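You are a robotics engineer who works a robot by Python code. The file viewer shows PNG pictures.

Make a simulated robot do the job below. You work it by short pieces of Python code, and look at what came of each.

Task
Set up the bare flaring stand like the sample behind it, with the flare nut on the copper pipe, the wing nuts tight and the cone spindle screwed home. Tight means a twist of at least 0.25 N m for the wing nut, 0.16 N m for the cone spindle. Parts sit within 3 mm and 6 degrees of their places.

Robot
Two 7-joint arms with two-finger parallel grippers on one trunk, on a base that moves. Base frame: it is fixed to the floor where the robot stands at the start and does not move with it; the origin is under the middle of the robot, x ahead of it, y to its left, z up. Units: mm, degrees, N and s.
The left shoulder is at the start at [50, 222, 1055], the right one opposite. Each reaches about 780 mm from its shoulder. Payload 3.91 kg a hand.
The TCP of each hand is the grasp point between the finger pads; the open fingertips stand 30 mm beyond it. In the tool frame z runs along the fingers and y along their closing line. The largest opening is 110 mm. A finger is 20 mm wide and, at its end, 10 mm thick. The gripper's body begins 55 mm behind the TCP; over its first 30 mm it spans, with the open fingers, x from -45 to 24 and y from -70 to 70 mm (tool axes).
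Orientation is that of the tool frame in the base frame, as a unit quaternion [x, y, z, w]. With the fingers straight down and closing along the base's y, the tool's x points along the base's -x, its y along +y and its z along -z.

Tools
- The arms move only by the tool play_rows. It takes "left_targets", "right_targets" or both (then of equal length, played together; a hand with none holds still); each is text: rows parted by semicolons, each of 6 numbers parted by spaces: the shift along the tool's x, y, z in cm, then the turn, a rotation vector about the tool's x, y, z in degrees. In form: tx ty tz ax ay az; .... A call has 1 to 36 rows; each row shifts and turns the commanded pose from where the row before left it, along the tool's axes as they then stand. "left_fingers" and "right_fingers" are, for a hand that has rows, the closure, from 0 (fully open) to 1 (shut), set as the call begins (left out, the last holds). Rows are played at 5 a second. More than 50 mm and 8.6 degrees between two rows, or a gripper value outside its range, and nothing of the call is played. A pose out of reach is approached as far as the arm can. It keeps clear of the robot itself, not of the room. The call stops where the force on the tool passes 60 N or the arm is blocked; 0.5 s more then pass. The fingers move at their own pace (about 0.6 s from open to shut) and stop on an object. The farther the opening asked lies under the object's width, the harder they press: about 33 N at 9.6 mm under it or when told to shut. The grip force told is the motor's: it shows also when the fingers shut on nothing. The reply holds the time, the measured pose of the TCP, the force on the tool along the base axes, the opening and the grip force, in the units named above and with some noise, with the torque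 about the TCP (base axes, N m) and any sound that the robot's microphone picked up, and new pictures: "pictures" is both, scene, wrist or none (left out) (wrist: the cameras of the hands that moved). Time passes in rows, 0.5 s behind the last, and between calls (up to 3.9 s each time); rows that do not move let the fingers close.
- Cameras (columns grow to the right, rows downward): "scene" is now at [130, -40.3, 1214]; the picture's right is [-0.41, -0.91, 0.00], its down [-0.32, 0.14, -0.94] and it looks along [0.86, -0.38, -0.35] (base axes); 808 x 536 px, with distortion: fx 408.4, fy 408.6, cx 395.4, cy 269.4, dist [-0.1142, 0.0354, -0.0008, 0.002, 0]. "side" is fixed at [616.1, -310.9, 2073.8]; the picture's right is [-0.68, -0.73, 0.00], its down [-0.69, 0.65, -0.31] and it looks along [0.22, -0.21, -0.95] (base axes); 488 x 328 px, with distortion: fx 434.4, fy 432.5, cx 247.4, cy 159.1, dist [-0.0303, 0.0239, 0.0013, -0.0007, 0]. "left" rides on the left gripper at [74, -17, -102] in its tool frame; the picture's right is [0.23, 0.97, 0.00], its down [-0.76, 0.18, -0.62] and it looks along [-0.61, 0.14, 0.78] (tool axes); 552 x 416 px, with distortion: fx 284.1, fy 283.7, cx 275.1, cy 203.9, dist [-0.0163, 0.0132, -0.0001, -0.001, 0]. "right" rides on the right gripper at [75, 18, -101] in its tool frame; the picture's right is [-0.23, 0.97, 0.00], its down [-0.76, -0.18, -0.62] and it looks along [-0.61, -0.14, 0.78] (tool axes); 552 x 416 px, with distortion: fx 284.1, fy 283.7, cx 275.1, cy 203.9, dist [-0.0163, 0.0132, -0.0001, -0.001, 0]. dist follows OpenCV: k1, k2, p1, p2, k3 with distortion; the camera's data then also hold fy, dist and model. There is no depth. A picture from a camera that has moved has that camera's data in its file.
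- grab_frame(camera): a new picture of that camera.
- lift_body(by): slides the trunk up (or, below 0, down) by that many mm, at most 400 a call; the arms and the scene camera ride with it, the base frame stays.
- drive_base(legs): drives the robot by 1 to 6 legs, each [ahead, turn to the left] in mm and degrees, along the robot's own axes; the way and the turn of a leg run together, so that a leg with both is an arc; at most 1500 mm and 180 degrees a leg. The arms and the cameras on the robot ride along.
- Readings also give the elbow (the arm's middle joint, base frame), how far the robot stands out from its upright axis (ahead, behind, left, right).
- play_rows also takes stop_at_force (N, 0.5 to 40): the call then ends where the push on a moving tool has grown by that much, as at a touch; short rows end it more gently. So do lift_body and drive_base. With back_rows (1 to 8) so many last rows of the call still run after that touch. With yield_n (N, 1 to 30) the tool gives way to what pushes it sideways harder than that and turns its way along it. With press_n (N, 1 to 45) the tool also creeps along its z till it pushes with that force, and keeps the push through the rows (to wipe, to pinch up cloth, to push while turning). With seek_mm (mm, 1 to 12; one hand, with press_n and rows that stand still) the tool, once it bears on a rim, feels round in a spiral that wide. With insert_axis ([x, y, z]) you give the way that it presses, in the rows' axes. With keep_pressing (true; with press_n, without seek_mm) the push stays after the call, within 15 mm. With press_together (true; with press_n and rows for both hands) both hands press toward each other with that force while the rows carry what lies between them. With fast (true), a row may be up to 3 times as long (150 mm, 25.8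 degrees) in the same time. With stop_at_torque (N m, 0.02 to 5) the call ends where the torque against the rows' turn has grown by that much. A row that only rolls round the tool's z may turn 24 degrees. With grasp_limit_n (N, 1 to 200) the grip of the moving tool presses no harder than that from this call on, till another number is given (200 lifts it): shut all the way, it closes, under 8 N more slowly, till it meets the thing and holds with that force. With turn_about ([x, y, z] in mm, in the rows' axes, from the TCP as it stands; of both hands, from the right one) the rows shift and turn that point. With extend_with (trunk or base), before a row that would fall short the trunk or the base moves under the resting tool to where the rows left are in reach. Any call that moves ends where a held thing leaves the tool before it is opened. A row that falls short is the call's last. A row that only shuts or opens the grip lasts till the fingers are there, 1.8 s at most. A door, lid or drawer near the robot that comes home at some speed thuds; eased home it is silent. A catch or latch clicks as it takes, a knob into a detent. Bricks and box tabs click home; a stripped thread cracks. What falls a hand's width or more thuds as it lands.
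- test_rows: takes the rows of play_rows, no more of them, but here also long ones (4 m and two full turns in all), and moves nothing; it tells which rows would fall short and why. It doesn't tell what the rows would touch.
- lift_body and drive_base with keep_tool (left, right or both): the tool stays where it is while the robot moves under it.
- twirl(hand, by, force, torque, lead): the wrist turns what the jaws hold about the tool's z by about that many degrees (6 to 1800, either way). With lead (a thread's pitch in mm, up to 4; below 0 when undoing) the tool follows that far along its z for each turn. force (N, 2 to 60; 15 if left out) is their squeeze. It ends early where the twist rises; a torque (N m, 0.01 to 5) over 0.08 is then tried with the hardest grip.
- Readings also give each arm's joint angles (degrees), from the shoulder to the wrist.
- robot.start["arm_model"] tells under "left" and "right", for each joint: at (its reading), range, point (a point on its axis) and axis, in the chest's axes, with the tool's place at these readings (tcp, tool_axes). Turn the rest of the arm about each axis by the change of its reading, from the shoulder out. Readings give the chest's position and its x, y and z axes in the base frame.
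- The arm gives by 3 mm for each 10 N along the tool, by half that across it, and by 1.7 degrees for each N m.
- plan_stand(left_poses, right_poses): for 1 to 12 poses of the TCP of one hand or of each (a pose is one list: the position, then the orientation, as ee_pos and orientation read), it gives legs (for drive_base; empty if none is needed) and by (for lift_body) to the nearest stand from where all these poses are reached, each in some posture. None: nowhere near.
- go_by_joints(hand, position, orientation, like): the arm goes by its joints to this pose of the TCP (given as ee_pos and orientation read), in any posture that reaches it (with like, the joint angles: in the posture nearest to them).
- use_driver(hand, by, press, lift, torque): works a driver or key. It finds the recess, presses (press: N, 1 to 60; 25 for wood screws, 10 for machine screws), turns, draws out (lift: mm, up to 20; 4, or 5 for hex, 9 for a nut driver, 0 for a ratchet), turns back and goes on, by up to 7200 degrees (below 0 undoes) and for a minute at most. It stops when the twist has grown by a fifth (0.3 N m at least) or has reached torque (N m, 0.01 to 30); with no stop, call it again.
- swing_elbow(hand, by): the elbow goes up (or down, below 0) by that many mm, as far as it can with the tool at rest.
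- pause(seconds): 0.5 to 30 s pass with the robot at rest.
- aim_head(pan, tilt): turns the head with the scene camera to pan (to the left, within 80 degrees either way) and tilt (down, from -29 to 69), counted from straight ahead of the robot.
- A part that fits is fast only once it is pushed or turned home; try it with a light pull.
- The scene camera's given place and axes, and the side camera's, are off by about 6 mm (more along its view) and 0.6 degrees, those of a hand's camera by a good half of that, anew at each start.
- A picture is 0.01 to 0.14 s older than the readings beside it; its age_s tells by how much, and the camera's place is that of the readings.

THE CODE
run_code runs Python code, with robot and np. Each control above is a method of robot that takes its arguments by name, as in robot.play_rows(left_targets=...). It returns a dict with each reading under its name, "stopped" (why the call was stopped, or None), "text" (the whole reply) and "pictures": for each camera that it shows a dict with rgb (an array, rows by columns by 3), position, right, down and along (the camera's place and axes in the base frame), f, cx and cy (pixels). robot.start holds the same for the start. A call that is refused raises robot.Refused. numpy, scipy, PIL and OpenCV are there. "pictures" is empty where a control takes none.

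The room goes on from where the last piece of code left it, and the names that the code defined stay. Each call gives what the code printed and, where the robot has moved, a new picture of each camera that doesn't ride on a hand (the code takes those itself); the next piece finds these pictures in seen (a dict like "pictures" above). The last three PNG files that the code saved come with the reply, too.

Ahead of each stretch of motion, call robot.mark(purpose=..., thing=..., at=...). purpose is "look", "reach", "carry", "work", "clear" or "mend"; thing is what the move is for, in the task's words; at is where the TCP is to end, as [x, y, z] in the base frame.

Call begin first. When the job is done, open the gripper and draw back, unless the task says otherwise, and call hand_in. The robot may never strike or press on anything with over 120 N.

Request:
begin()

```text
The code runs in /workdir/runs/start0.
clock: 0.0
left_ee_pos: [278.8, -25.8, 1228.9]
left_orientation: [-0.001, 1.0, 0.0, 0.0]
left_wrist_force: [0.9, 0.8, -0.2]
left_ft_torque: [0.0, -0.02, 0.02]
left_grip_width: 109.9
left_grip_force: 0.0
left_joint angles: [138.8, 4.7, -76.5, 72.7, -43.9, 115.2, -94.8]
left_elbow: [240.7, 223.4, 1282.5]
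right_ee_pos: [228.1, -333.4, 1231.6]
right_orientation: [0.0, 1.0, 0.0, -0.001]
right_wrist_force: [0.5, 0.4, 0.8]
right_ft_torque: [0.0, 0.0, -0.03]
right_grip_width: 110.3
right_grip_force: 0.0
right_joint angles: [20.7, 141.7, 16.3, 95.9, -30.3, 115.2, -161.8]
right_elbow: [-18.2, -404.3, 1282.4]
trunk travel left (down, up): [-297.0, 185.0]
robot x, y, heading: [-0.3, -0.7, -0.0]
stands out: [323.0, 293.0, 293.0, 472.0]
chest position: [0.2, 0.1, 1055.5]
chest axes: [[1.0, 0.0, 0.0], [0.0, 1.0, 0.0], [0.0, 0.0, 1.0]]
head pan, tilt: [-24.1, 20.3]
at 0 s; pictures: scene, side
```

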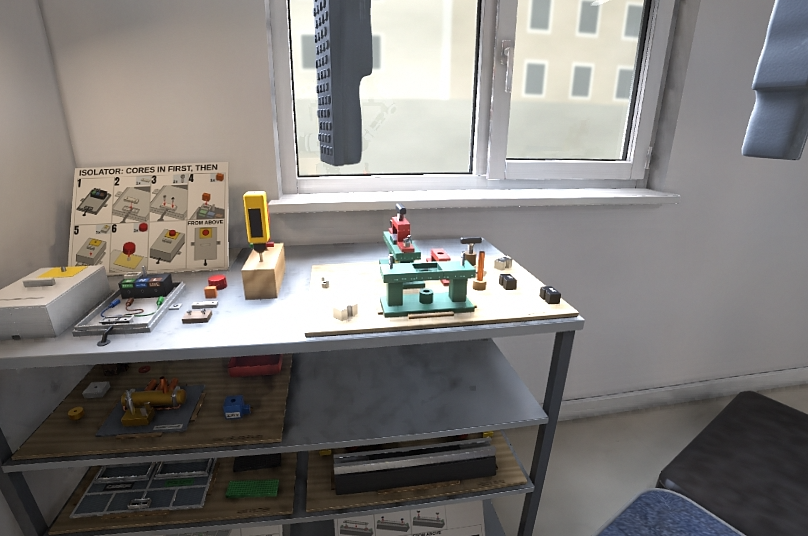

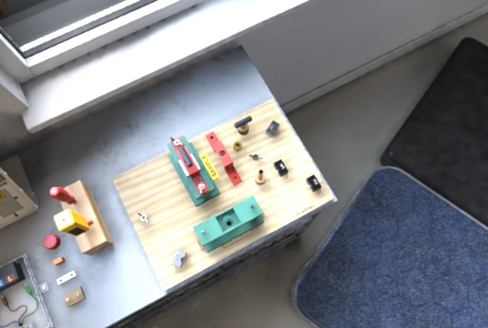

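```python
from PIL import Image
import cv2
s=robot.start
print(s.keys())
for k,v in s['pictures'].items():
    print(k,{a:b for a,b in v.items() if a!='rgb'})
print(s['arm_model'])
def crop(p,box,sc,name):
    im=Image.fromarray(p['rgb'] if isinstance(p,dict) else p).crop(box)
    im=im.resize((int(im.width*sc),int(im.height*sc)),Image.LANCZOS); im.save(name)
crop(s['pictures']['scene'],(290,185,600,350),5,'a.png')
crop(s['pictures']['side'],(105,90,345,295),6,'b.png')
```

```text
dict_keys(['stopped', 'text', 'clock', 'left_ee_pos', 'left_orientation', 'left_wrist_force', 'left_ft_torque', 'left_grip_width', 'left_grip_force', 'left_joint angles', 'left_elbow', 'right_ee_pos', 'right_orientation', 'right_wrist_force', 'right_ft_torque', 'right_grip_width', 'right_grip_force', 'right_joint angles', 'right_elbow', 'trunk travel left (down, up)', 'robot x, y, heading', 'stands out', 'chest position', 'chest axes', 'head pan, tilt', 'pictures', 'arm_model'])
scene {'position': array([ 130. ,  -40.3, 1214. ]), 'right': array([-0.4089, -0.9126,  0.    ]), 'down': array([-0.317 ,  0.142 , -0.9377]), 'along': array([ 0.8558, -0.3835, -0.3473]), 'f': 408.4, 'cx': 395.4, 'cy': 269.4, 'fy': 408.6, 'dist': array([-0.1142,  0.0354, -0.0008,  0.002 ,  0.    ]), 'model': 'radial', 'age_s': 0.033}
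right {'position': array([ 152.3, -314.5, 1334.4]), 'right': array([2.275e-01, 9.738e-01, 6.000e-04]), 'down': array([ 0.7619, -0.1783,  0.6227]), 'along': array([ 0.6065, -0.1412, -0.7824]), 'f': 284.1, 'cx': 275.1, 'cy': 203.9, 'fy': 283.7, 'dist': array([-0.0163,  0.0132, -0.0001, -0.001 ,  0.    ]), 'model': 'radial', 'age_s': 0.029}
left {'position': array([ 204.4,  -42.2, 1329.4]), 'right': array([-2.287e-01,  9.735e-01, -9.000e-04]), 'down': array([0.7611, 0.1794, 0.6233]), 'along': array([ 0.607 ,  0.1418, -0.7819]), 'f': 284.1, 'cx': 275.1, 'cy': 203.9, 'fy': 283.7, 'dist': array([-0.0163,  0.0132, -0.0001, -0.001 ,  0.    ]), 'model': 'radial', 'age_s': 0.04}
side {'position': array([ 616.1, -310.9, 2073.8]), 'right': array([-0.6849, -0.7286,  0.    ]), 'down': array([-0.6931,  0.6515, -0.3084]), 'along': array([ 0.2247, -0.2112, -0.9512]), 'f': 434.4, 'cx': 247.4, 'cy': 159.1, 'fy': 432.5, 'dist': array([-0.0303,  0.0239,  0.0013, -0.0007,  0.    ]), 'model': 'radial', 'age_s': 0.051}
{'left': {'at': [138.79, 4.67, -76.49, 72.73, -43.86, 115.16, -94.81], 'range': [[-66.0, 170.0], [-23.0, 147.0], [-147.0, 147.0], [2.0, 144.0], [-164.0, 164.0], [-115.0, 115.0], [-172.0, 172.0]], 'point': [[50.0, 157.8, 0.0], [50.0, 222.2, 0.0], [108.6, 229.5, 66.9], [242.9, 227.1, 227.4], [263.3, 151.4, 279.8], [278.3, -25.1, 363.3], [278.4, -25.2, 308.3]], 'axis': [[0.0, -1.0, 0.0], [-0.7523, 0.0, 0.6588], [-0.6566, -0.0814, -0.7498], [0.7441, -0.2329, -0.6262], [-0.0769, 0.9012, -0.4265], [0.9964, 0.0853, 0.0006], [-0.0008, 0.0014, 1.0]], 'slides': [False, False, False, False, False, False, False], 'tcp': [278.5, -25.4, 173.3], 'tool_axes': [[-1.0, -0.0014, -0.0008], [-0.0014, 1.0, -0.0014], [0.0008, -0.0014, -1.0]]}, 'right': {'at': [20.72, 141.65, 16.3, 95.91, -30.34, 115.16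, -161.75], 'range': [[-66.0, 170.0], [-23.0, 147.0], [-147.0, 147.0], [2.0, 144.0], [-164.0, 164.0], [-115.0, 115.0], [-172.0, 172.0]], 'point': [[50.0, -157.8, 0.0], [50.0, -222.2, 0.0], [25.2, -277.6, 65.5], [-15.8, -402.5, 228.4], [59.6, -388.3, 283.1], [228.1, -332.9, 366.2], [228.1, -332.9, 311.2]], 'axis': [[0.0, -1.0, 0.0], [-0.9353, 0.0, -0.3537], [-0.2774, -0.6205, 0.7335], [-0.4732, 0.7527, 0.4577], [0.8602, 0.2829, 0.4242], [-0.3125, 0.9499, 0.0003], [-0.0011, 0.0, -1.0]], 'slides': [False, False, False, False, False, False, False], 'tcp': [227.9, -332.9, 176.2], 'tool_axes': [[-1.0, 0.0006, 0.0011], [0.0006, 1.0, 0.0], [-0.0011, 0.0, -1.0]]}}
at 0 s; pictures: a.png, b.png
```

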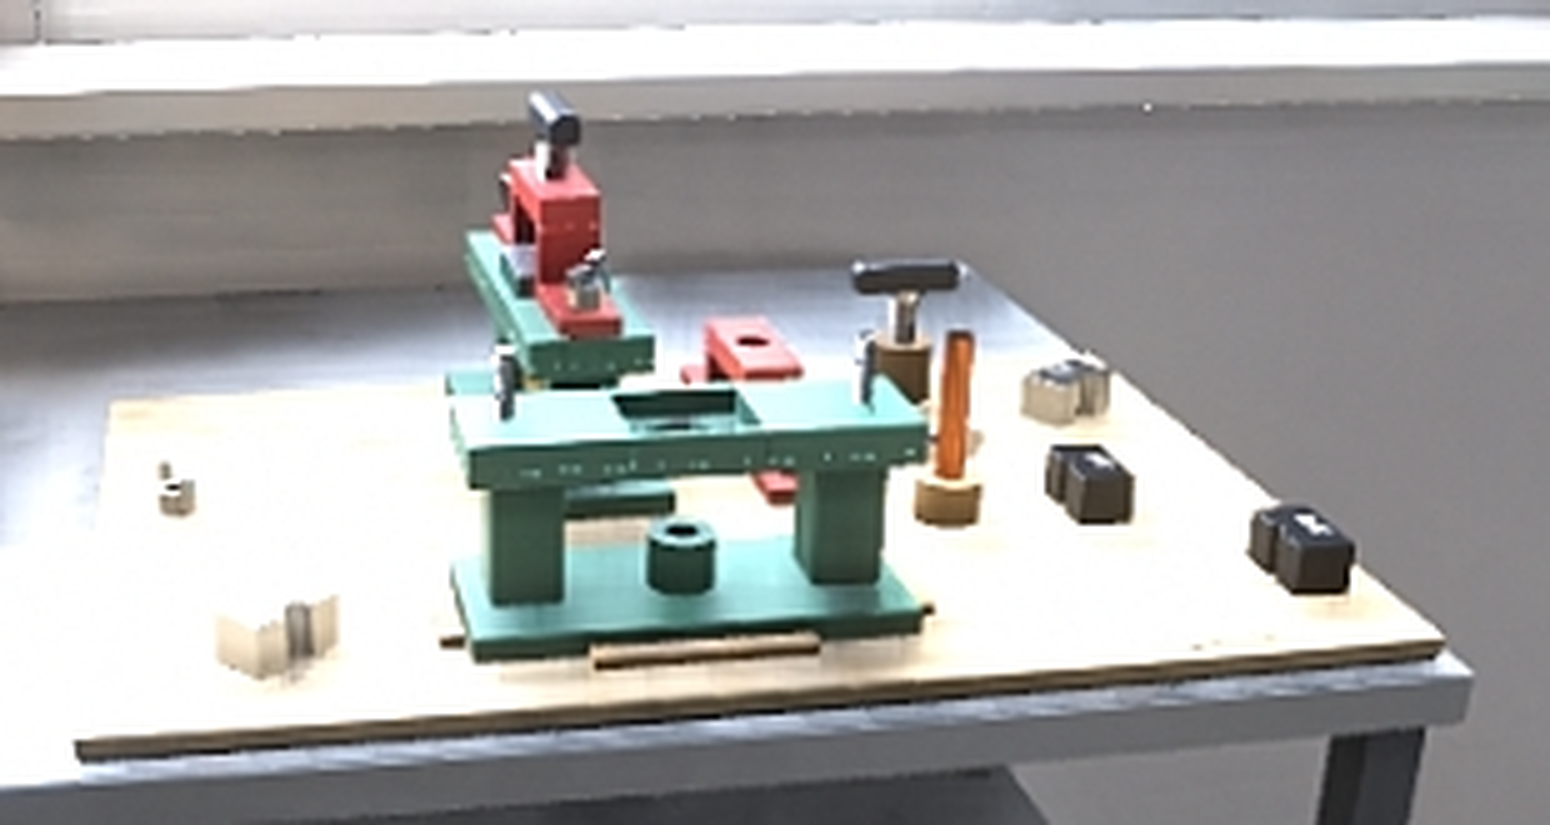

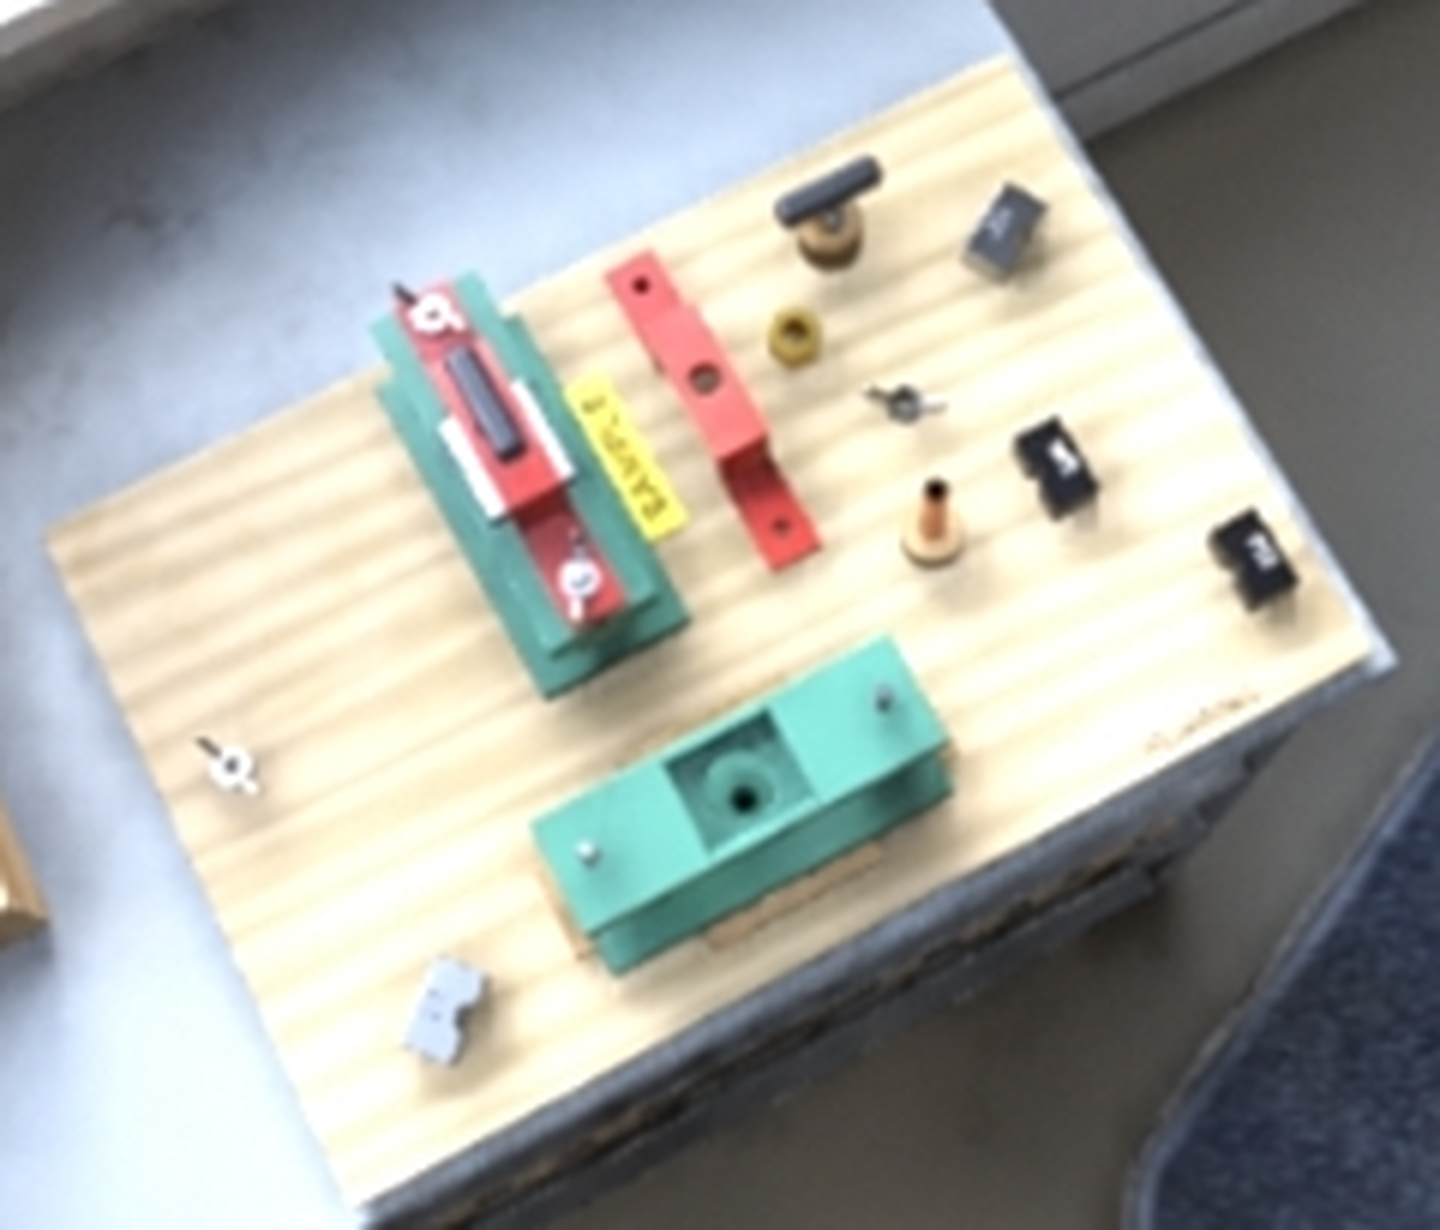

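```python
from scipy.spatial.transform import Rotation as Rot
from scipy.optimize import least_squares
np.set_printoptions(precision=2,suppress=True,linewidth=160)
def Kmat(p): return np.array([[p['f'],0,p['cx']],[0,p.get('fy',p['f']),p['cy']],[0,0,1.]])
def Rcam(p): return np.array([p['right'],p['down'],p['along']],float)
def ray(p,uv):
    x=cv2.undistortPointsIter(np.array([[uv]],float),Kmat(p),np.array(p['dist'],float),None,None,(3,50,1e-9))[0,0] if hasattr(cv2,'undistortPointsIter') else cv2.undistortPoints(np.array([[uv]],float),Kmat(p),np.array(p['dist'],float))[0,0]
    d=Rcam(p).T@np.array([x[0],x[1],1.]); return np.array(p['position'],float),d/np.linalg.norm(d)
def proj(p,P):
    P=np.atleast_2d(np.array(P,float)); c=(P-p['position'])@Rcam(p).T
    x=c[:,0]/c[:,2]; y=c[:,1]/c[:,2]; k1,k2,p1,p2,k3=p['dist']; r2=x*x+y*y
    g=1+k1*r2+k2*r2*r2+k3*r2**3
    xd=x*g+2*p1*x*y+p2*(r2+2*x*x); yd=y*g+p1*(r2+2*y*y)+2*p2*x*y
    return np.stack([p['f']*xd+p['cx'],p['fy']*yd+p['cy']],1)
def onz(p,uv,z):
    o,d=ray(p,uv); return o+d*(z-o[2])/d[2]
def tri(obs):
    A=np.zeros((3,3));b=np.zeros(3);rs=[ray(p,uv) for p,uv in obs]
    for o,d in rs:
        M=np.eye(3)-np.outer(d,d);A+=M;b+=M@o
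    X=np.linalg.solve(A,b)
    return X,[round(float(np.linalg.norm(np.cross(X-o,d))),1) for o,d in rs]
def grab(cam,n=1):
    ps=[robot.grab_frame(camera=cam) for _ in range(n)]
    p=dict(ps[-1]['pictures'][cam]); 
    p['rgb']=np.mean([q['pictures'][cam]['rgb'].astype(float) for q in ps],0).round().astype(np.uint8)
    for k in ('position','right','down','along'): p[k]=np.mean([q['pictures'][cam][k] for q in ps],0)
    p['reads']=ps
    return p
r=robot.grab_frame(camera='side'); print(r['text']); print(r.keys())
sc0=s['pictures']['scene']; sd0=s['pictures']['side']
A=lambda u,v:(290+(u+.5)/5-.5,185+(v+.5)/5-.5)
B=lambda u,v:(105+(u+.5)/6-.5,90+(v+.5)/6-.5)
for n,a,b in [('board FL',(78,742),(358,1208)),('board FR',(1445,640),(1372,652)),('board BL',(110,402),(45,535)),
 ('stand top FL',(470,450),(590,932)),('stand top FR',(928,422),(947,738)),('stand top BL',(450,397),(530,826)),('stand top BR',(882,376),(888,635)),
 ('stud L',(505,348),(588,850)),('stud R',(866,333),(885,695)),('pipe top',(961,333),(936,489)),('spindle',(906,268),(828,190)),('yoke hole',(752,341),(705,378)),
 ('sample spindle',(553,105),(485,400)),('wingL',(177,484),(231,765)),('dieL',(280,610),(445,1010)),('dieR',(1066,368),(1005,228)),('blk1',(1090,460),(1058,465)),('blk2',(1303,522),(1255,557))]:
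    print(n,*tri([(sc0,A(*a)),(sd0,B(*b))]))
crop(s['pictures']['left'],(0,0,552,416),2,'a.png');crop(s['pictures']['right'],(0,0,552,416),2,'b.png')
```

```text
taken
dict_keys(['stopped', 'text', 'taken', 'pictures'])
board FL [ 785.84 -158.69  851.45] [3.2, 3.2]
board FR [ 648.73 -682.66  847.01] [0.5, 0.5]
board BL [1130.31 -250.98  856.03] [2.2, 2.2]
stand top FL [ 793.81 -316.45  937.24] [2.8, 2.8]
stand top FR [ 748.77 -489.46  937.67] [0.5, 0.5]
stand top BL [ 845.3  -328.41  940.04] [2.1, 2.1]
stand top BR [ 800.41 -502.22  938.72] [0.7, 0.7]
stud L [ 815.07 -339.26  968.3 ] [1.9, 1.9]
stud R [ 777.49 -477.91  967.34] [1.0, 1.0]
pipe top [ 834.45 -565.35  939.29] [0.0, 0.0]
spindle [ 980.68 -635.43  922.75] [0.6, 0.6]
yoke hole [ 956.3  -531.2   903.88] [0.4, 0.4]
sample spindle [ 977.84 -433.31 1025.09] [0.9, 0.9]
wingL [ 977.   -246.58  867.26] [1.9, 1.9]
dieL [ 822.13 -246.63  871.73] [2.0, 2.0]
dieR [ 920.29 -697.38  878.1 ] [0.1, 0.1]
blk1 [ 815.66 -630.35  875.25] [0.6, 0.6]
blk2 [ 718.39 -666.84  875.44] [0.0, 0.0]
at 0 s; pictures: a.png, b.png
```

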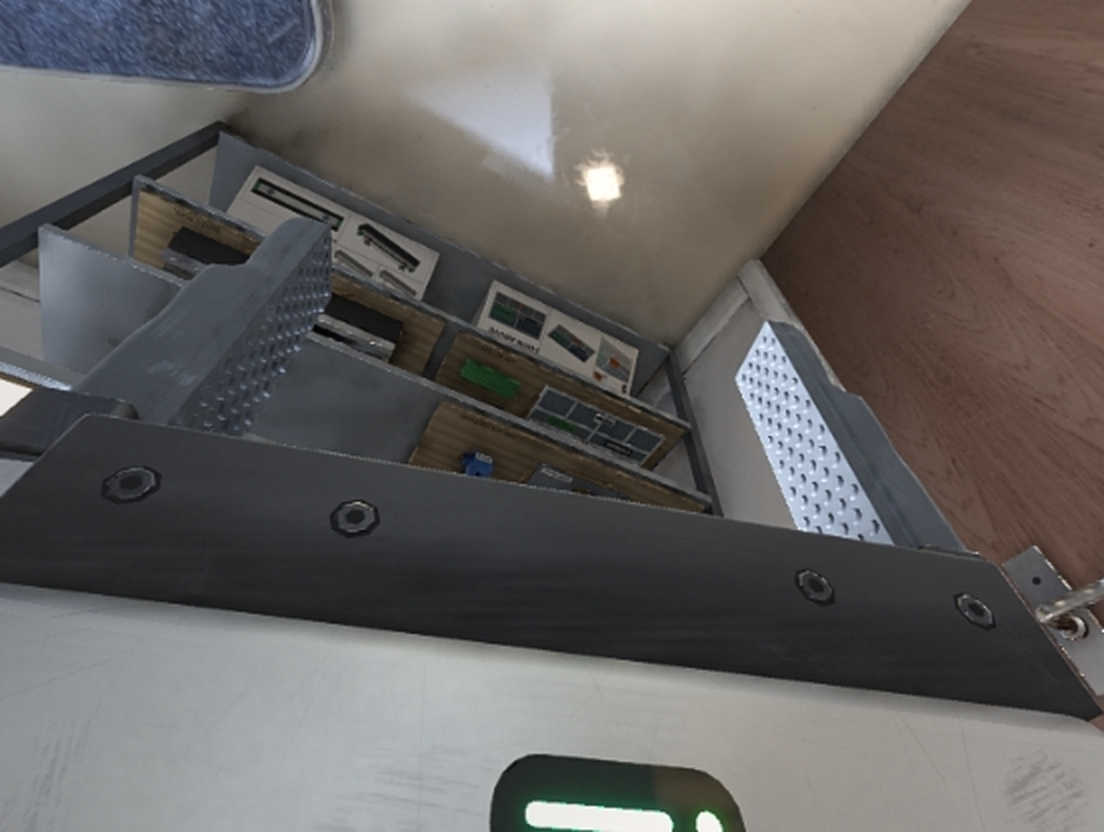

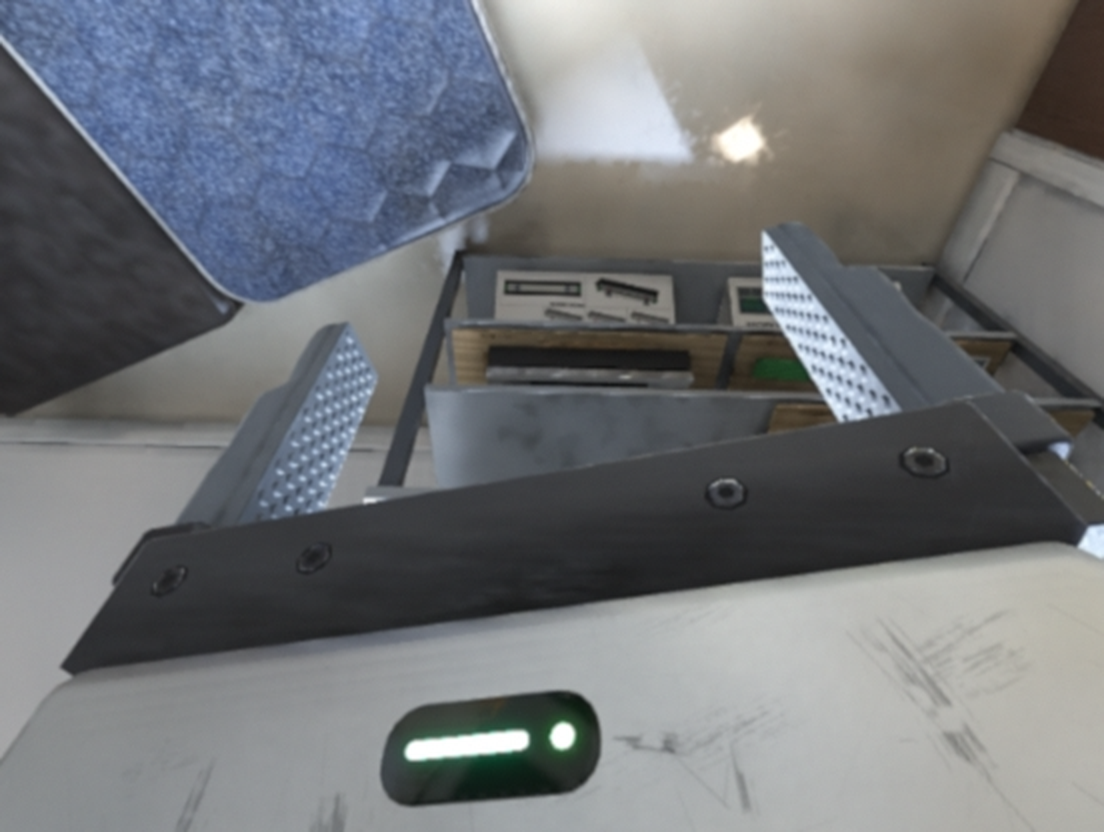

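```python
rc0=s['pictures']['right']; lc0=s['pictures']['left']
print('chair corner far',tri([(sd0,(386,167)),(rc0,(130,150)),(sc0,(655,489))]))
print('chair corner near',tri([(sd0,(295,295)),(rc0,(264,92)),(lc0,(158,40))]))
for uv in [(295,295),(310,328),(340,230),(386,167),(487,228)]:
    print(uv,onz(sd0,uv,450))
print('table FR',tri([(sc0,A(1472,672)),(sd0,B(1395,658))]))
def qdown(yaw):
    return (Rot.from_euler('z',yaw,degrees=True)*Rot.from_quat([0,1,0,0])).as_quat()
q=list(qdown(-15))
R=[[834,-565,930]+q,[796,-409,1050]+q,[981,-635,930]+q,[981,-635,1000]+q,[920,-697,890]+q,[956,-531,910]+q,[777,-478,980]+q]
L=[[977,-246,885]+q,[822,-246,890]+q,[796,-409,1000]+q,[815,-339,980]+q]
print(robot.plan_stand(left_poses=L,right_poses=R))
print(robot.plan_stand(right_poses=R))
sd=grab('side',8); sc=grab('scene',8)
crop(sd,(0,0,488,328),3,'a.png'); crop(sc,(360,195,520,325),9,'b.png'); crop(sd,(155,105,330,260),8,'c.png')
```

```text
chair corner far (array([  611.76, -1163.44,   125.24]), [27.9, 31.7, 5.0])
chair corner near (array([ 494.52, -452.84,   90.61]), [22.6, 17.3, 16.4])
(295, 295) [ 509.54 -444.38  450.  ]
(310, 328) [ 394.98 -403.98  450.  ]
(340, 230) [ 558.73 -732.17  450.  ]
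(386, 167) [  603.88 -1045.11   450.  ]
(487, 228) [  182.49 -1141.95   450.  ]
table FR (array([ 639.67, -692.09,  834.46]), [0.0, 0.0])
{'stopped': None, 'text': 'legs: None\nby: None', 'legs': None, 'by': None, 'pictures': {}}
{'stopped': None, 'text': 'legs: None\nby: None', 'legs': None, 'by': None, 'pictures': {}}
at 0 s; pictures: scene, side, a.png, b.png, c.png
```

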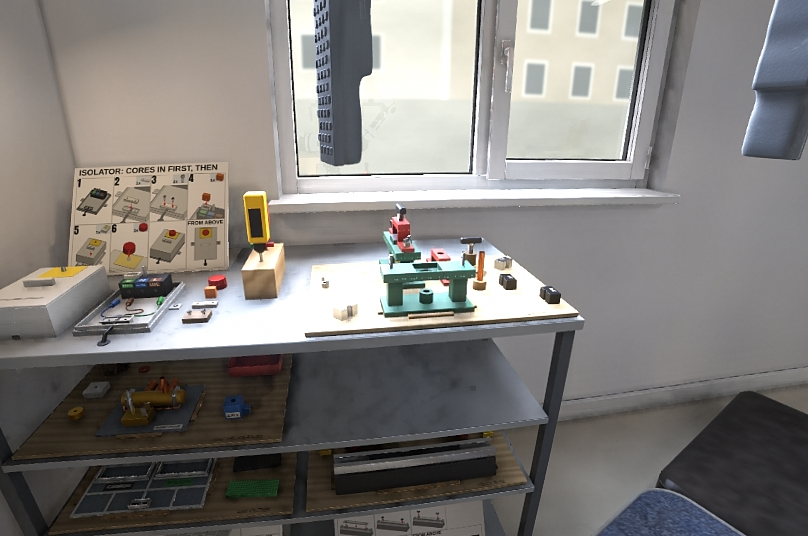

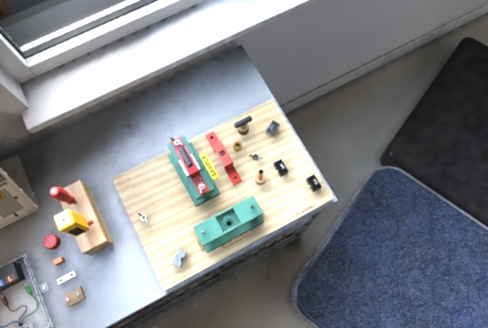

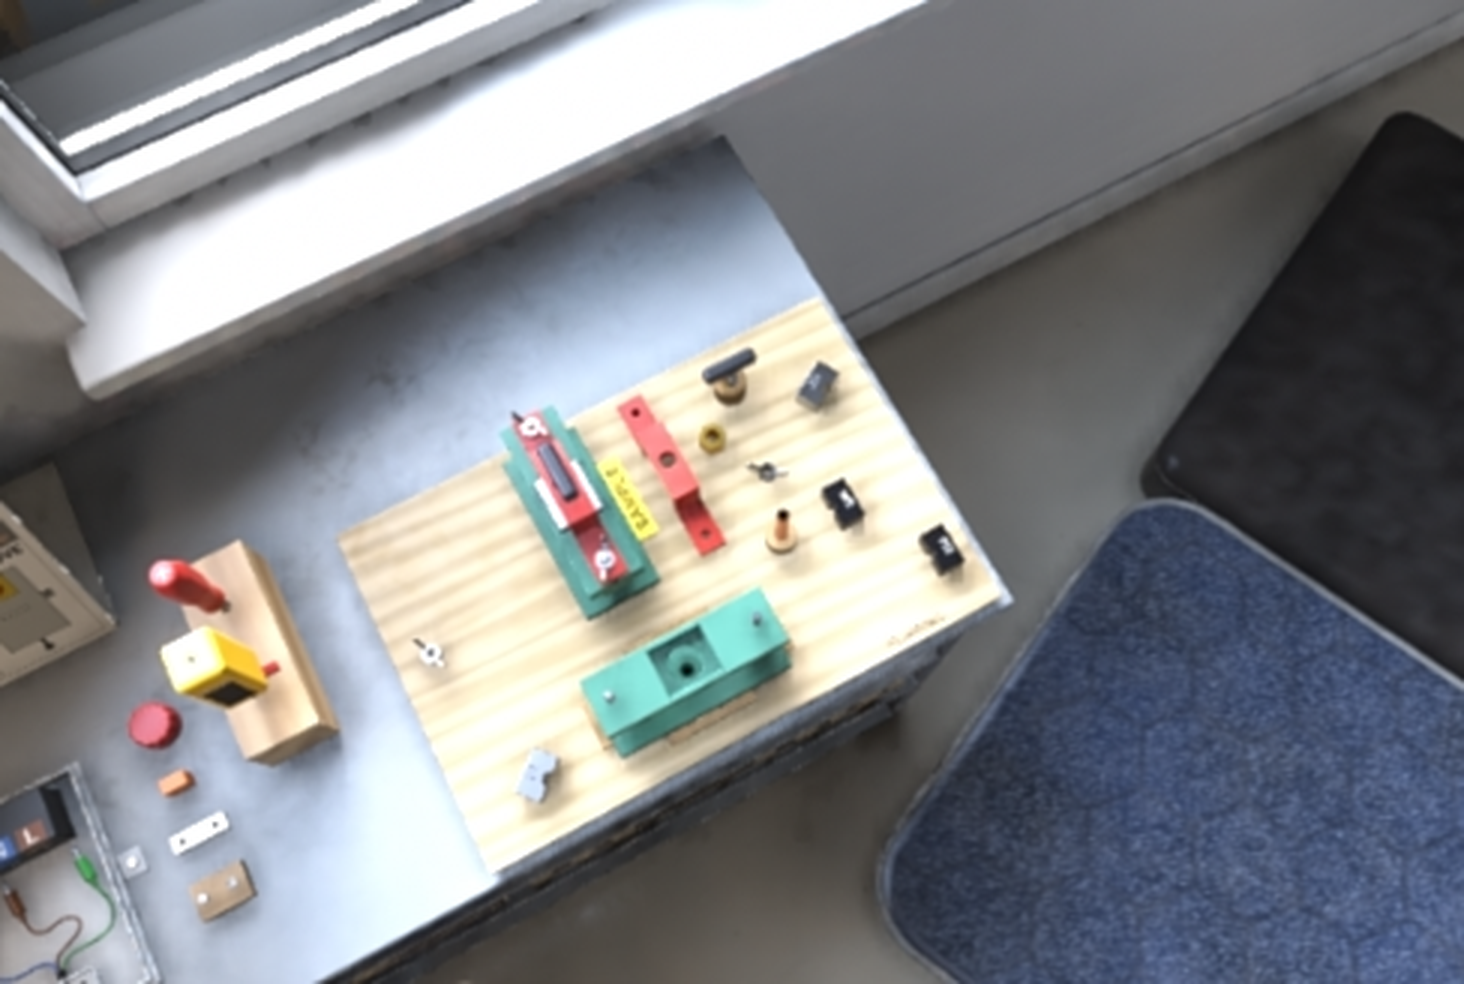

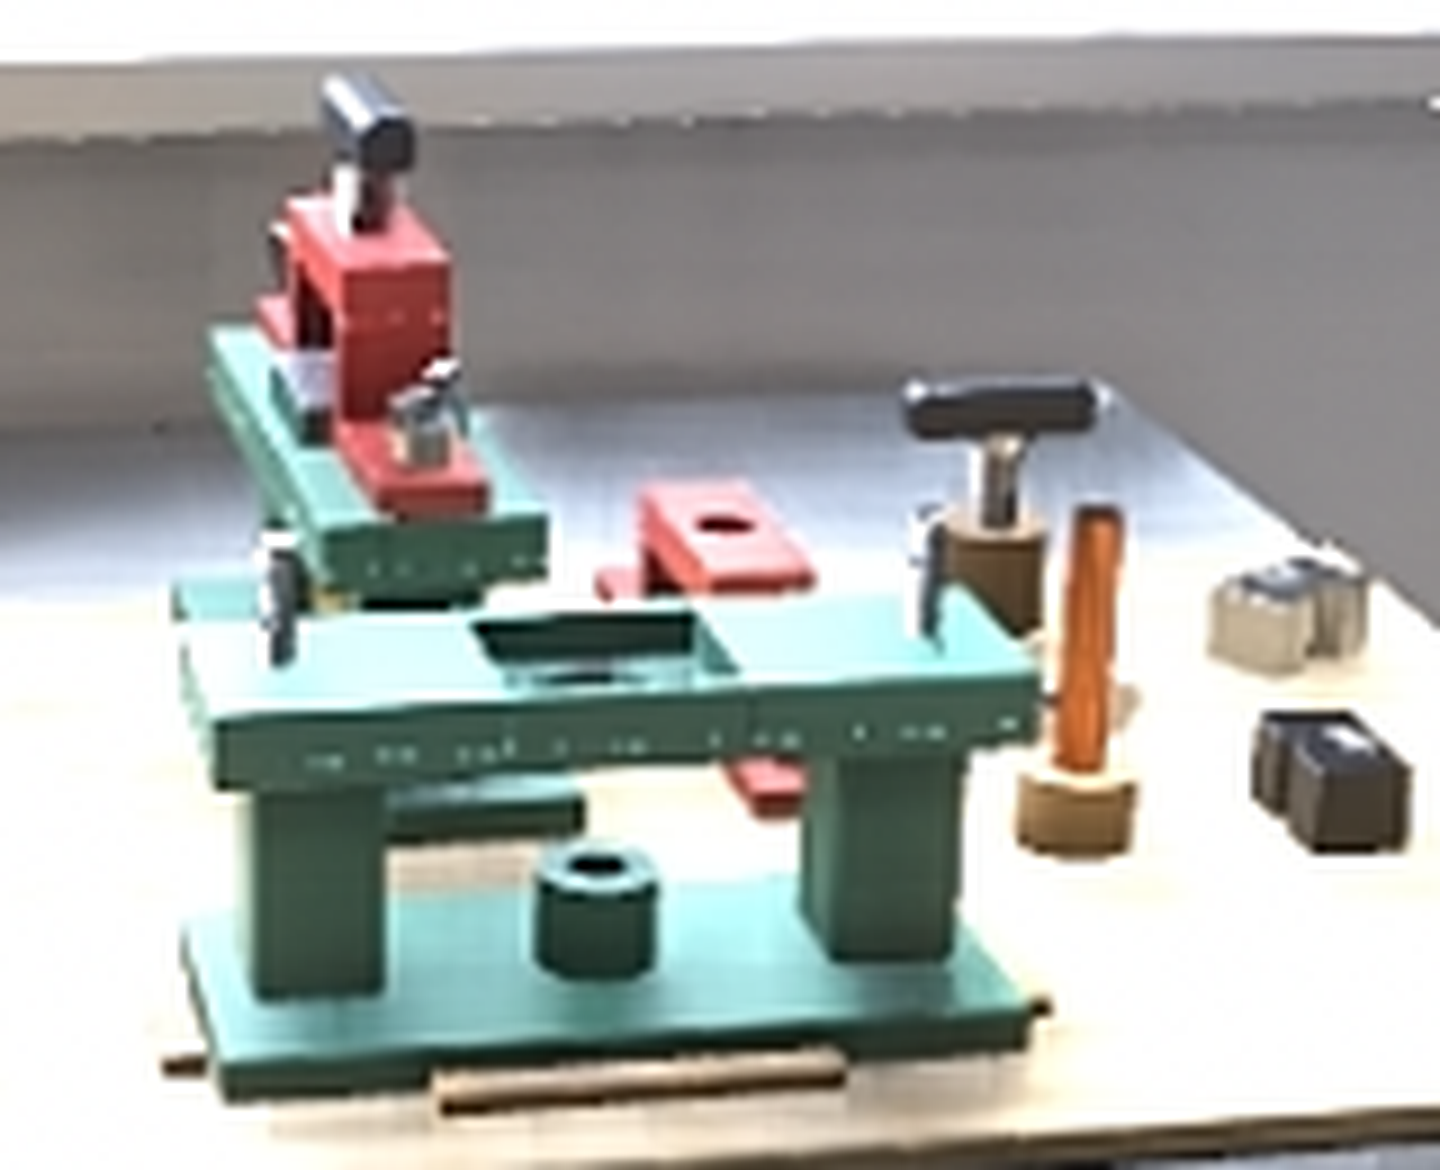

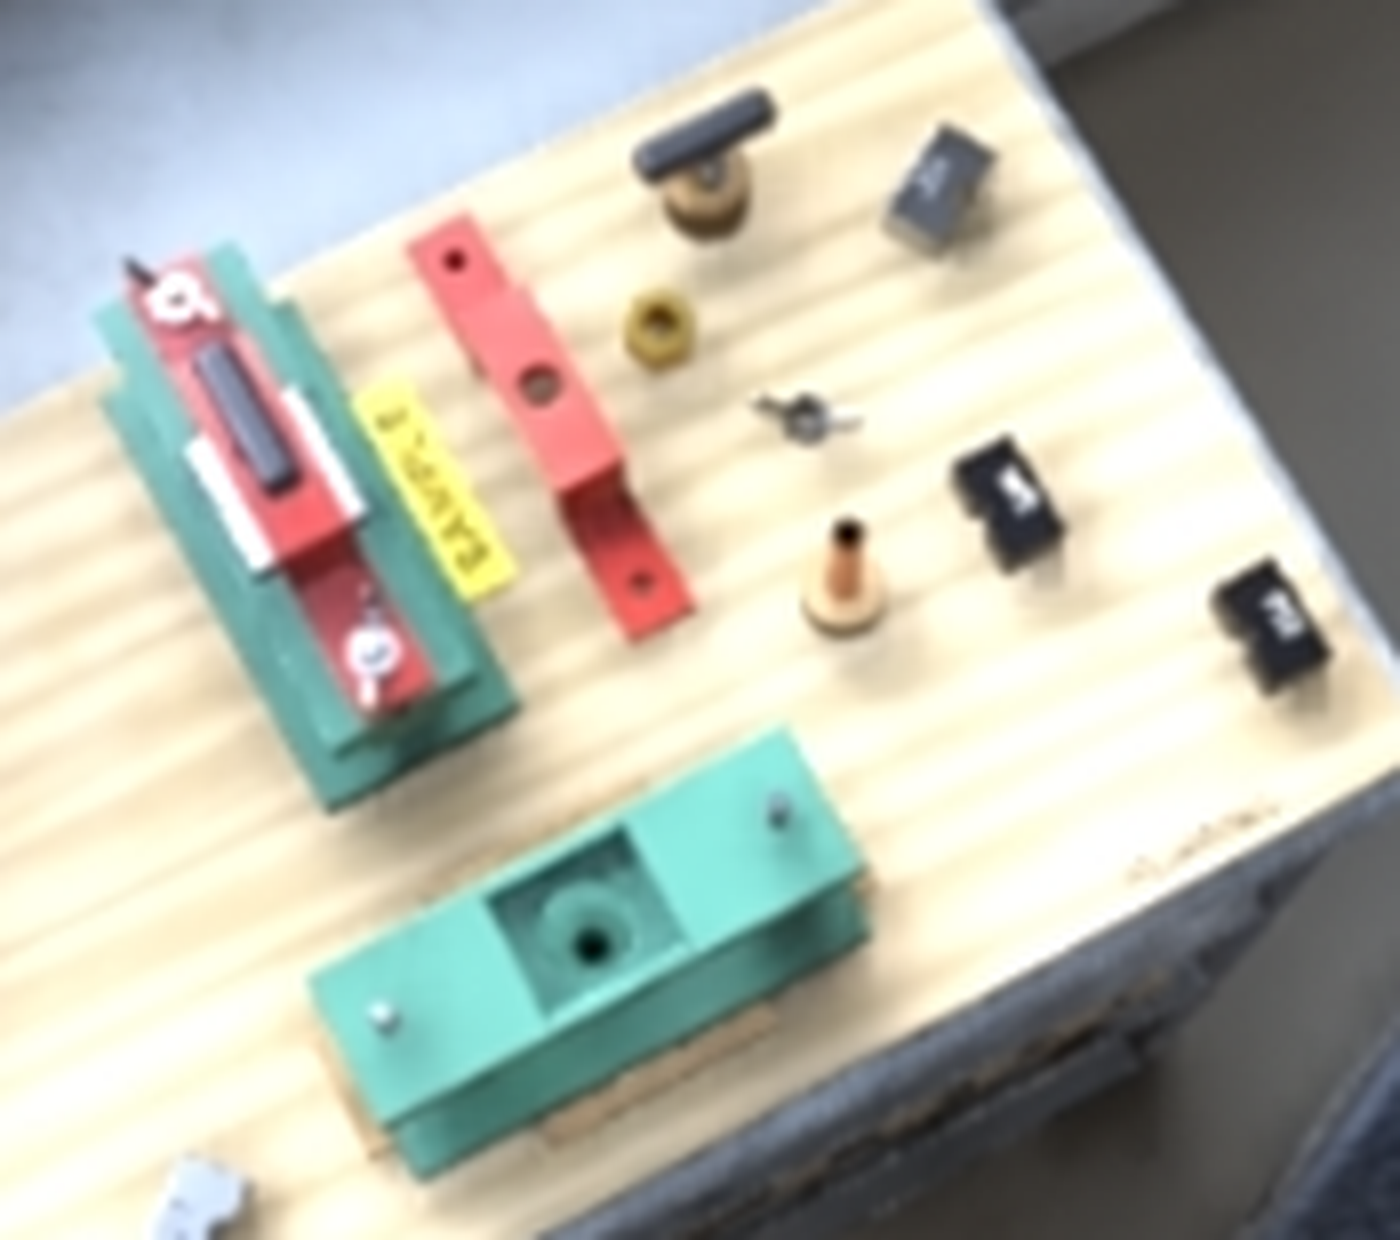

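```python
def ortho(p,c,z,half,res,yaw=0):
    # picture up = direction yaw, left = yaw+90
    n=int(2*half/res); a=(np.arange(n)-(n-1)/2)*res
    V,U=np.meshgrid(-a,-a); cs,sn=np.cos(np.radians(yaw)),np.sin(np.radians(yaw))
    P=np.stack([c[0]+U*cs-V*sn,c[1]+U*sn+V*cs,np.full_like(U,z)],-1).reshape(-1,3)
    uv=proj(p,P).reshape(n,n,2).astype(np.float32)
    cc=(P-p['position'])@Rcam(p).T; bad=((cc[:,2]<=0)|(np.hypot(cc[:,0],cc[:,1])>1.5*cc[:,2])).reshape(n,n); uv[bad]=-100
    return cv2.remap(p['rgb'],uv[...,0],uv[...,1],cv2.INTER_CUBIC)
o1=ortho(sd,(400,-700),5,800,2);o2=ortho(rc0,(400,-700),5,800,2)
Image.fromarray(np.hstack([o1,o2])).save('a.png')
AM=s['arm_model']
def fk(h,q):
    m=AM[h]; R=np.eye(3); t=np.zeros(3); pts=[];axs=[]
    for i in range(7):
        a=np.array(m['axis'][i]);a=a/np.linalg.norm(a);p=np.array(m['point'][i])
        pts.append(R@p+t);axs.append(R@a)
        th=np.radians(q[i]-m['at'][i]);Kx=np.array([[0,-a[2],a[1]],[a[2],0,-a[0]],[-a[1],a[0],0]])
        Ri=np.eye(3)+np.sin(th)*Kx+(1-np.cos(th))*Kx@Kx
        t=t+R@(p-Ri@p);R=R@Ri
    return R@np.array(m['tcp'])+t,R@np.array(m['tool_axes']).T,np.array(pts),np.array(axs)
def ik(h,P,Rt,q0,it=80,marg=2):
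    rg=np.array(AM[h]['range']);lo=rg[:,0]+marg;hi=rg[:,1]-marg;q=np.clip(np.array(q0,float),lo,hi)
    for _ in range(it):
        p,R,pts,axs=fk(h,q)
        e=np.r_[(P-p)/300,Rot.from_matrix(Rt@R.T).as_rotvec()]
        if np.linalg.norm(e)<1e-3:break
        J=np.vstack([np.cross(axs,p-pts).T/300,axs.T]);w=np.ones(7)
        for k in range(3):
            Jw=J*w;dq=np.degrees(Jw.T@np.linalg.solve(Jw@Jw.T+2e-3*np.eye(6),e))
            b=((q>=hi)&(dq>0))|((q<=lo)&(dq<0))
            if not b.any():break
            w[b]=0
        q=np.clip(q+dq*min(1,15/np.abs(dq).max()),lo,hi)
    return q,np.linalg.norm(e)*300,pts
def Rdown(yaw): return Rot.from_quat(qdown(yaw)).as_matrix()
for h in('left','right'):
    p,R,pts,axs=fk(h,AM[h]['at']);print(np.linalg.norm(pts[3]-pts[1]),np.linalg.norm(pts[5]-pts[3]))
# reach with the tool down, against TCP height relative to the chest
for dz in (-300,-250,-200,-150,-100,-50,0,50,100):
    out=[]
    for x in range(250,700,25):
        best=min((ik('right',np.array([x,-222,dz]),Rdown(y),q0)[1] for y in (90,) for q0 in ([60,60,0,60,-30,90,-60],[60,30,40,60,-60,90,0])))
        if best<1: out.append(x)
    print(dz,out[:1],out[-1:])
```

```text
298.2367851221576 288.66383562891974
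298.33586777321966 288.6524034197533
-300 [250] [625]
-250 [275] [625]
-200 [300] [625]
-150 [275] [625]
-100 [275] [625]
-50 [250] [600]
0 [250] [600]
50 [250] [575]
100 [250] [550]
at 0 s; pictures: a.png
```

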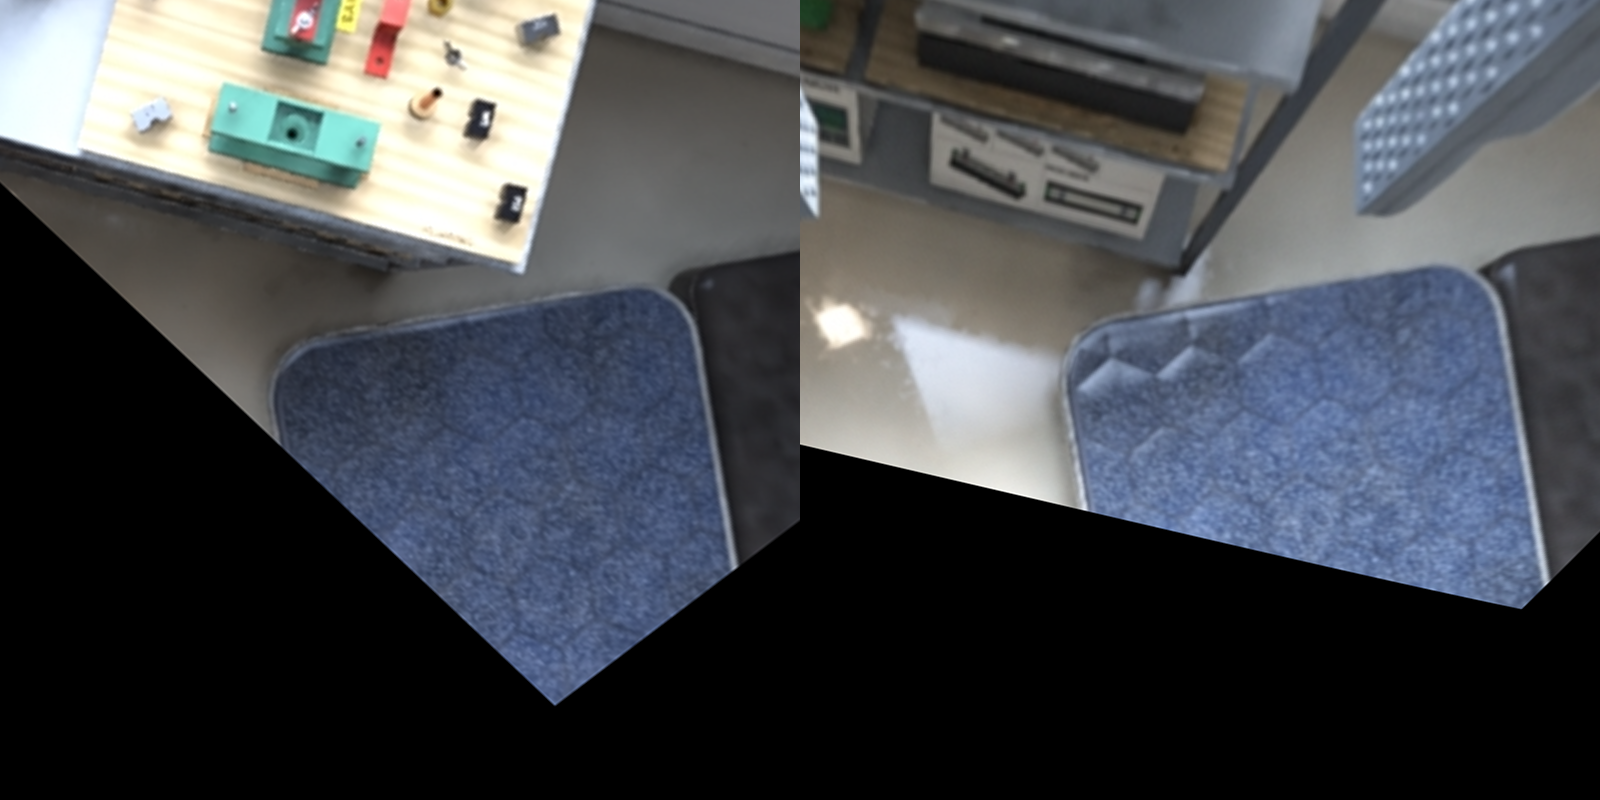

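```python
def endpose(legs,st=(0,0,0)):
    x,y,th=st
    for a,t in legs:
        if abs(t)<1e-6: x+=a*np.cos(np.radians(th));y+=a*np.sin(np.radians(th))
        else:
            r=a/np.radians(t);x+=r*(np.sin(np.radians(th+t))-np.sin(np.radians(th)));y-=r*(np.cos(np.radians(th+t))-np.cos(np.radians(th)));th+=t
    return np.array([x,y,th])
C0=np.array([796,-409.]);U=np.array([np.cos(np.radians(-14.7)),np.sin(np.radians(-14.7))]);V=np.array([-U[1],U[0]])
def uv_(p): return np.array([(p[:2]-C0)@U,(p[:2]-C0)@V])
def ps(n,**k):
    r=robot.plan_stand(**k)
    if r['legs'] is None: print(n,None);return
    e=endpose(r['legs']);print(n,r['legs'],r['by'],e,uv_(e))
for p in R: ps(p[:3],right_poses=[p])
for p in L: ps(p[:3],left_poses=[p])
ps('mat probe',right_poses=[[400,-1300,900]+q])
ps('mat probe',right_poses=[[600,-1100,900]+q])
ps('mat probe',left_poses=[[920,-697,890]+q])
```

```text
Traceback (most recent call last):
  File "code5", line 15, in <module>
    for p in R: ps(p[:3],right_poses=[p])
                ~~^^^^^^^^^^^^^^^^^^^^^^^
  File "code5", line 12, in ps
    r=robot.plan_stand(**k)
Refused: a pose must be a list of 7 entries
at 0 s; pictures: none, as the robot has not moved
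```

```python
q=[float(x) for x in qdown(-15)]
RP=[[834,-565,930]+q,[796,-409,1050]+q,[981,-635,930]+q,[981,-635,1000]+q,[920,-697,890]+q,[956,-531,910]+q,[777,-478,980]+q]
for p in RP: ps(p[:3],right_poses=[p])
for p in L: ps(p[:3],left_poses=[p])
ps('mat probe',right_poses=[[400,-1300,900]+q])
ps('mat probe',right_poses=[[600,-1100,900]+q])
ps('mat probe',left_poses=[[920,-697,890]+q])
```

```text
[834, -565, 930] [[0.0, -9.5], [456.2, 0.0], [0.0, 9.5]] 0.0 [449.94 -75.29   0.  ] [-419.41  234.97]
[796, -409, 1050] [[0.0, -14.0], [309.2, 0.0], [0.0, 14.0]] 100.0 [300.02 -74.8    0.  ] [-564.56  197.4 ]
[981, -635, 930] [[0.0, -9.5], [456.2, 0.0], [0.0, 39.5]] 0.0 [449.94 -75.29  30.  ] [-419.41  234.97]
[981, -635, 1000] [[0.0, -9.5], [456.2, 0.0], [0.0, 39.5]] 100.0 [449.94 -75.29  30.  ] [-419.41  234.97]
[920, -697, 890] [[0.0, -9.5], [456.2, 0.0], [0.0, 24.5]] 0.0 [449.94 -75.29  15.  ] [-419.41  234.97]
[956, -531, 910] [[0.0, -9.5], [456.2, 0.0], [0.0, 24.5]] 0.0 [449.94 -75.29  15.  ] [-419.41  234.97]
[777, -478, 980] [[0.0, -14.0], [309.2, 0.0], [0.0, 14.0]] 100.0 [300.02 -74.8    0.  ] [-564.56  197.4 ]
[977, -246, 885] [[0.0, -11.3], [382.4, 0.0], [0.0, -48.7]] 0.0 [374.99 -74.93 -60.  ] [-492.01  216.3 ]
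[822, -246, 890] [[0.0, -9.5], [456.2, 0.0], [0.0, -5.5]] 0.0 [449.94 -75.29 -15.  ] [-419.41  234.97]
[796, -409, 1000] [[0.0, -11.3], [382.4, 0.0], [0.0, -48.7]] 0.0 [374.99 -74.93 -60.  ] [-492.01  216.3 ]
[815, -339, 980] [[0.0, -14.0], [309.2, 0.0], [0.0, -46.0]] 0.0 [300.02 -74.8  -60.  ] [-564.56  197.4 ]
mat probe None
mat probe None
mat probe None
at 0 s; pictures: scene, side
```

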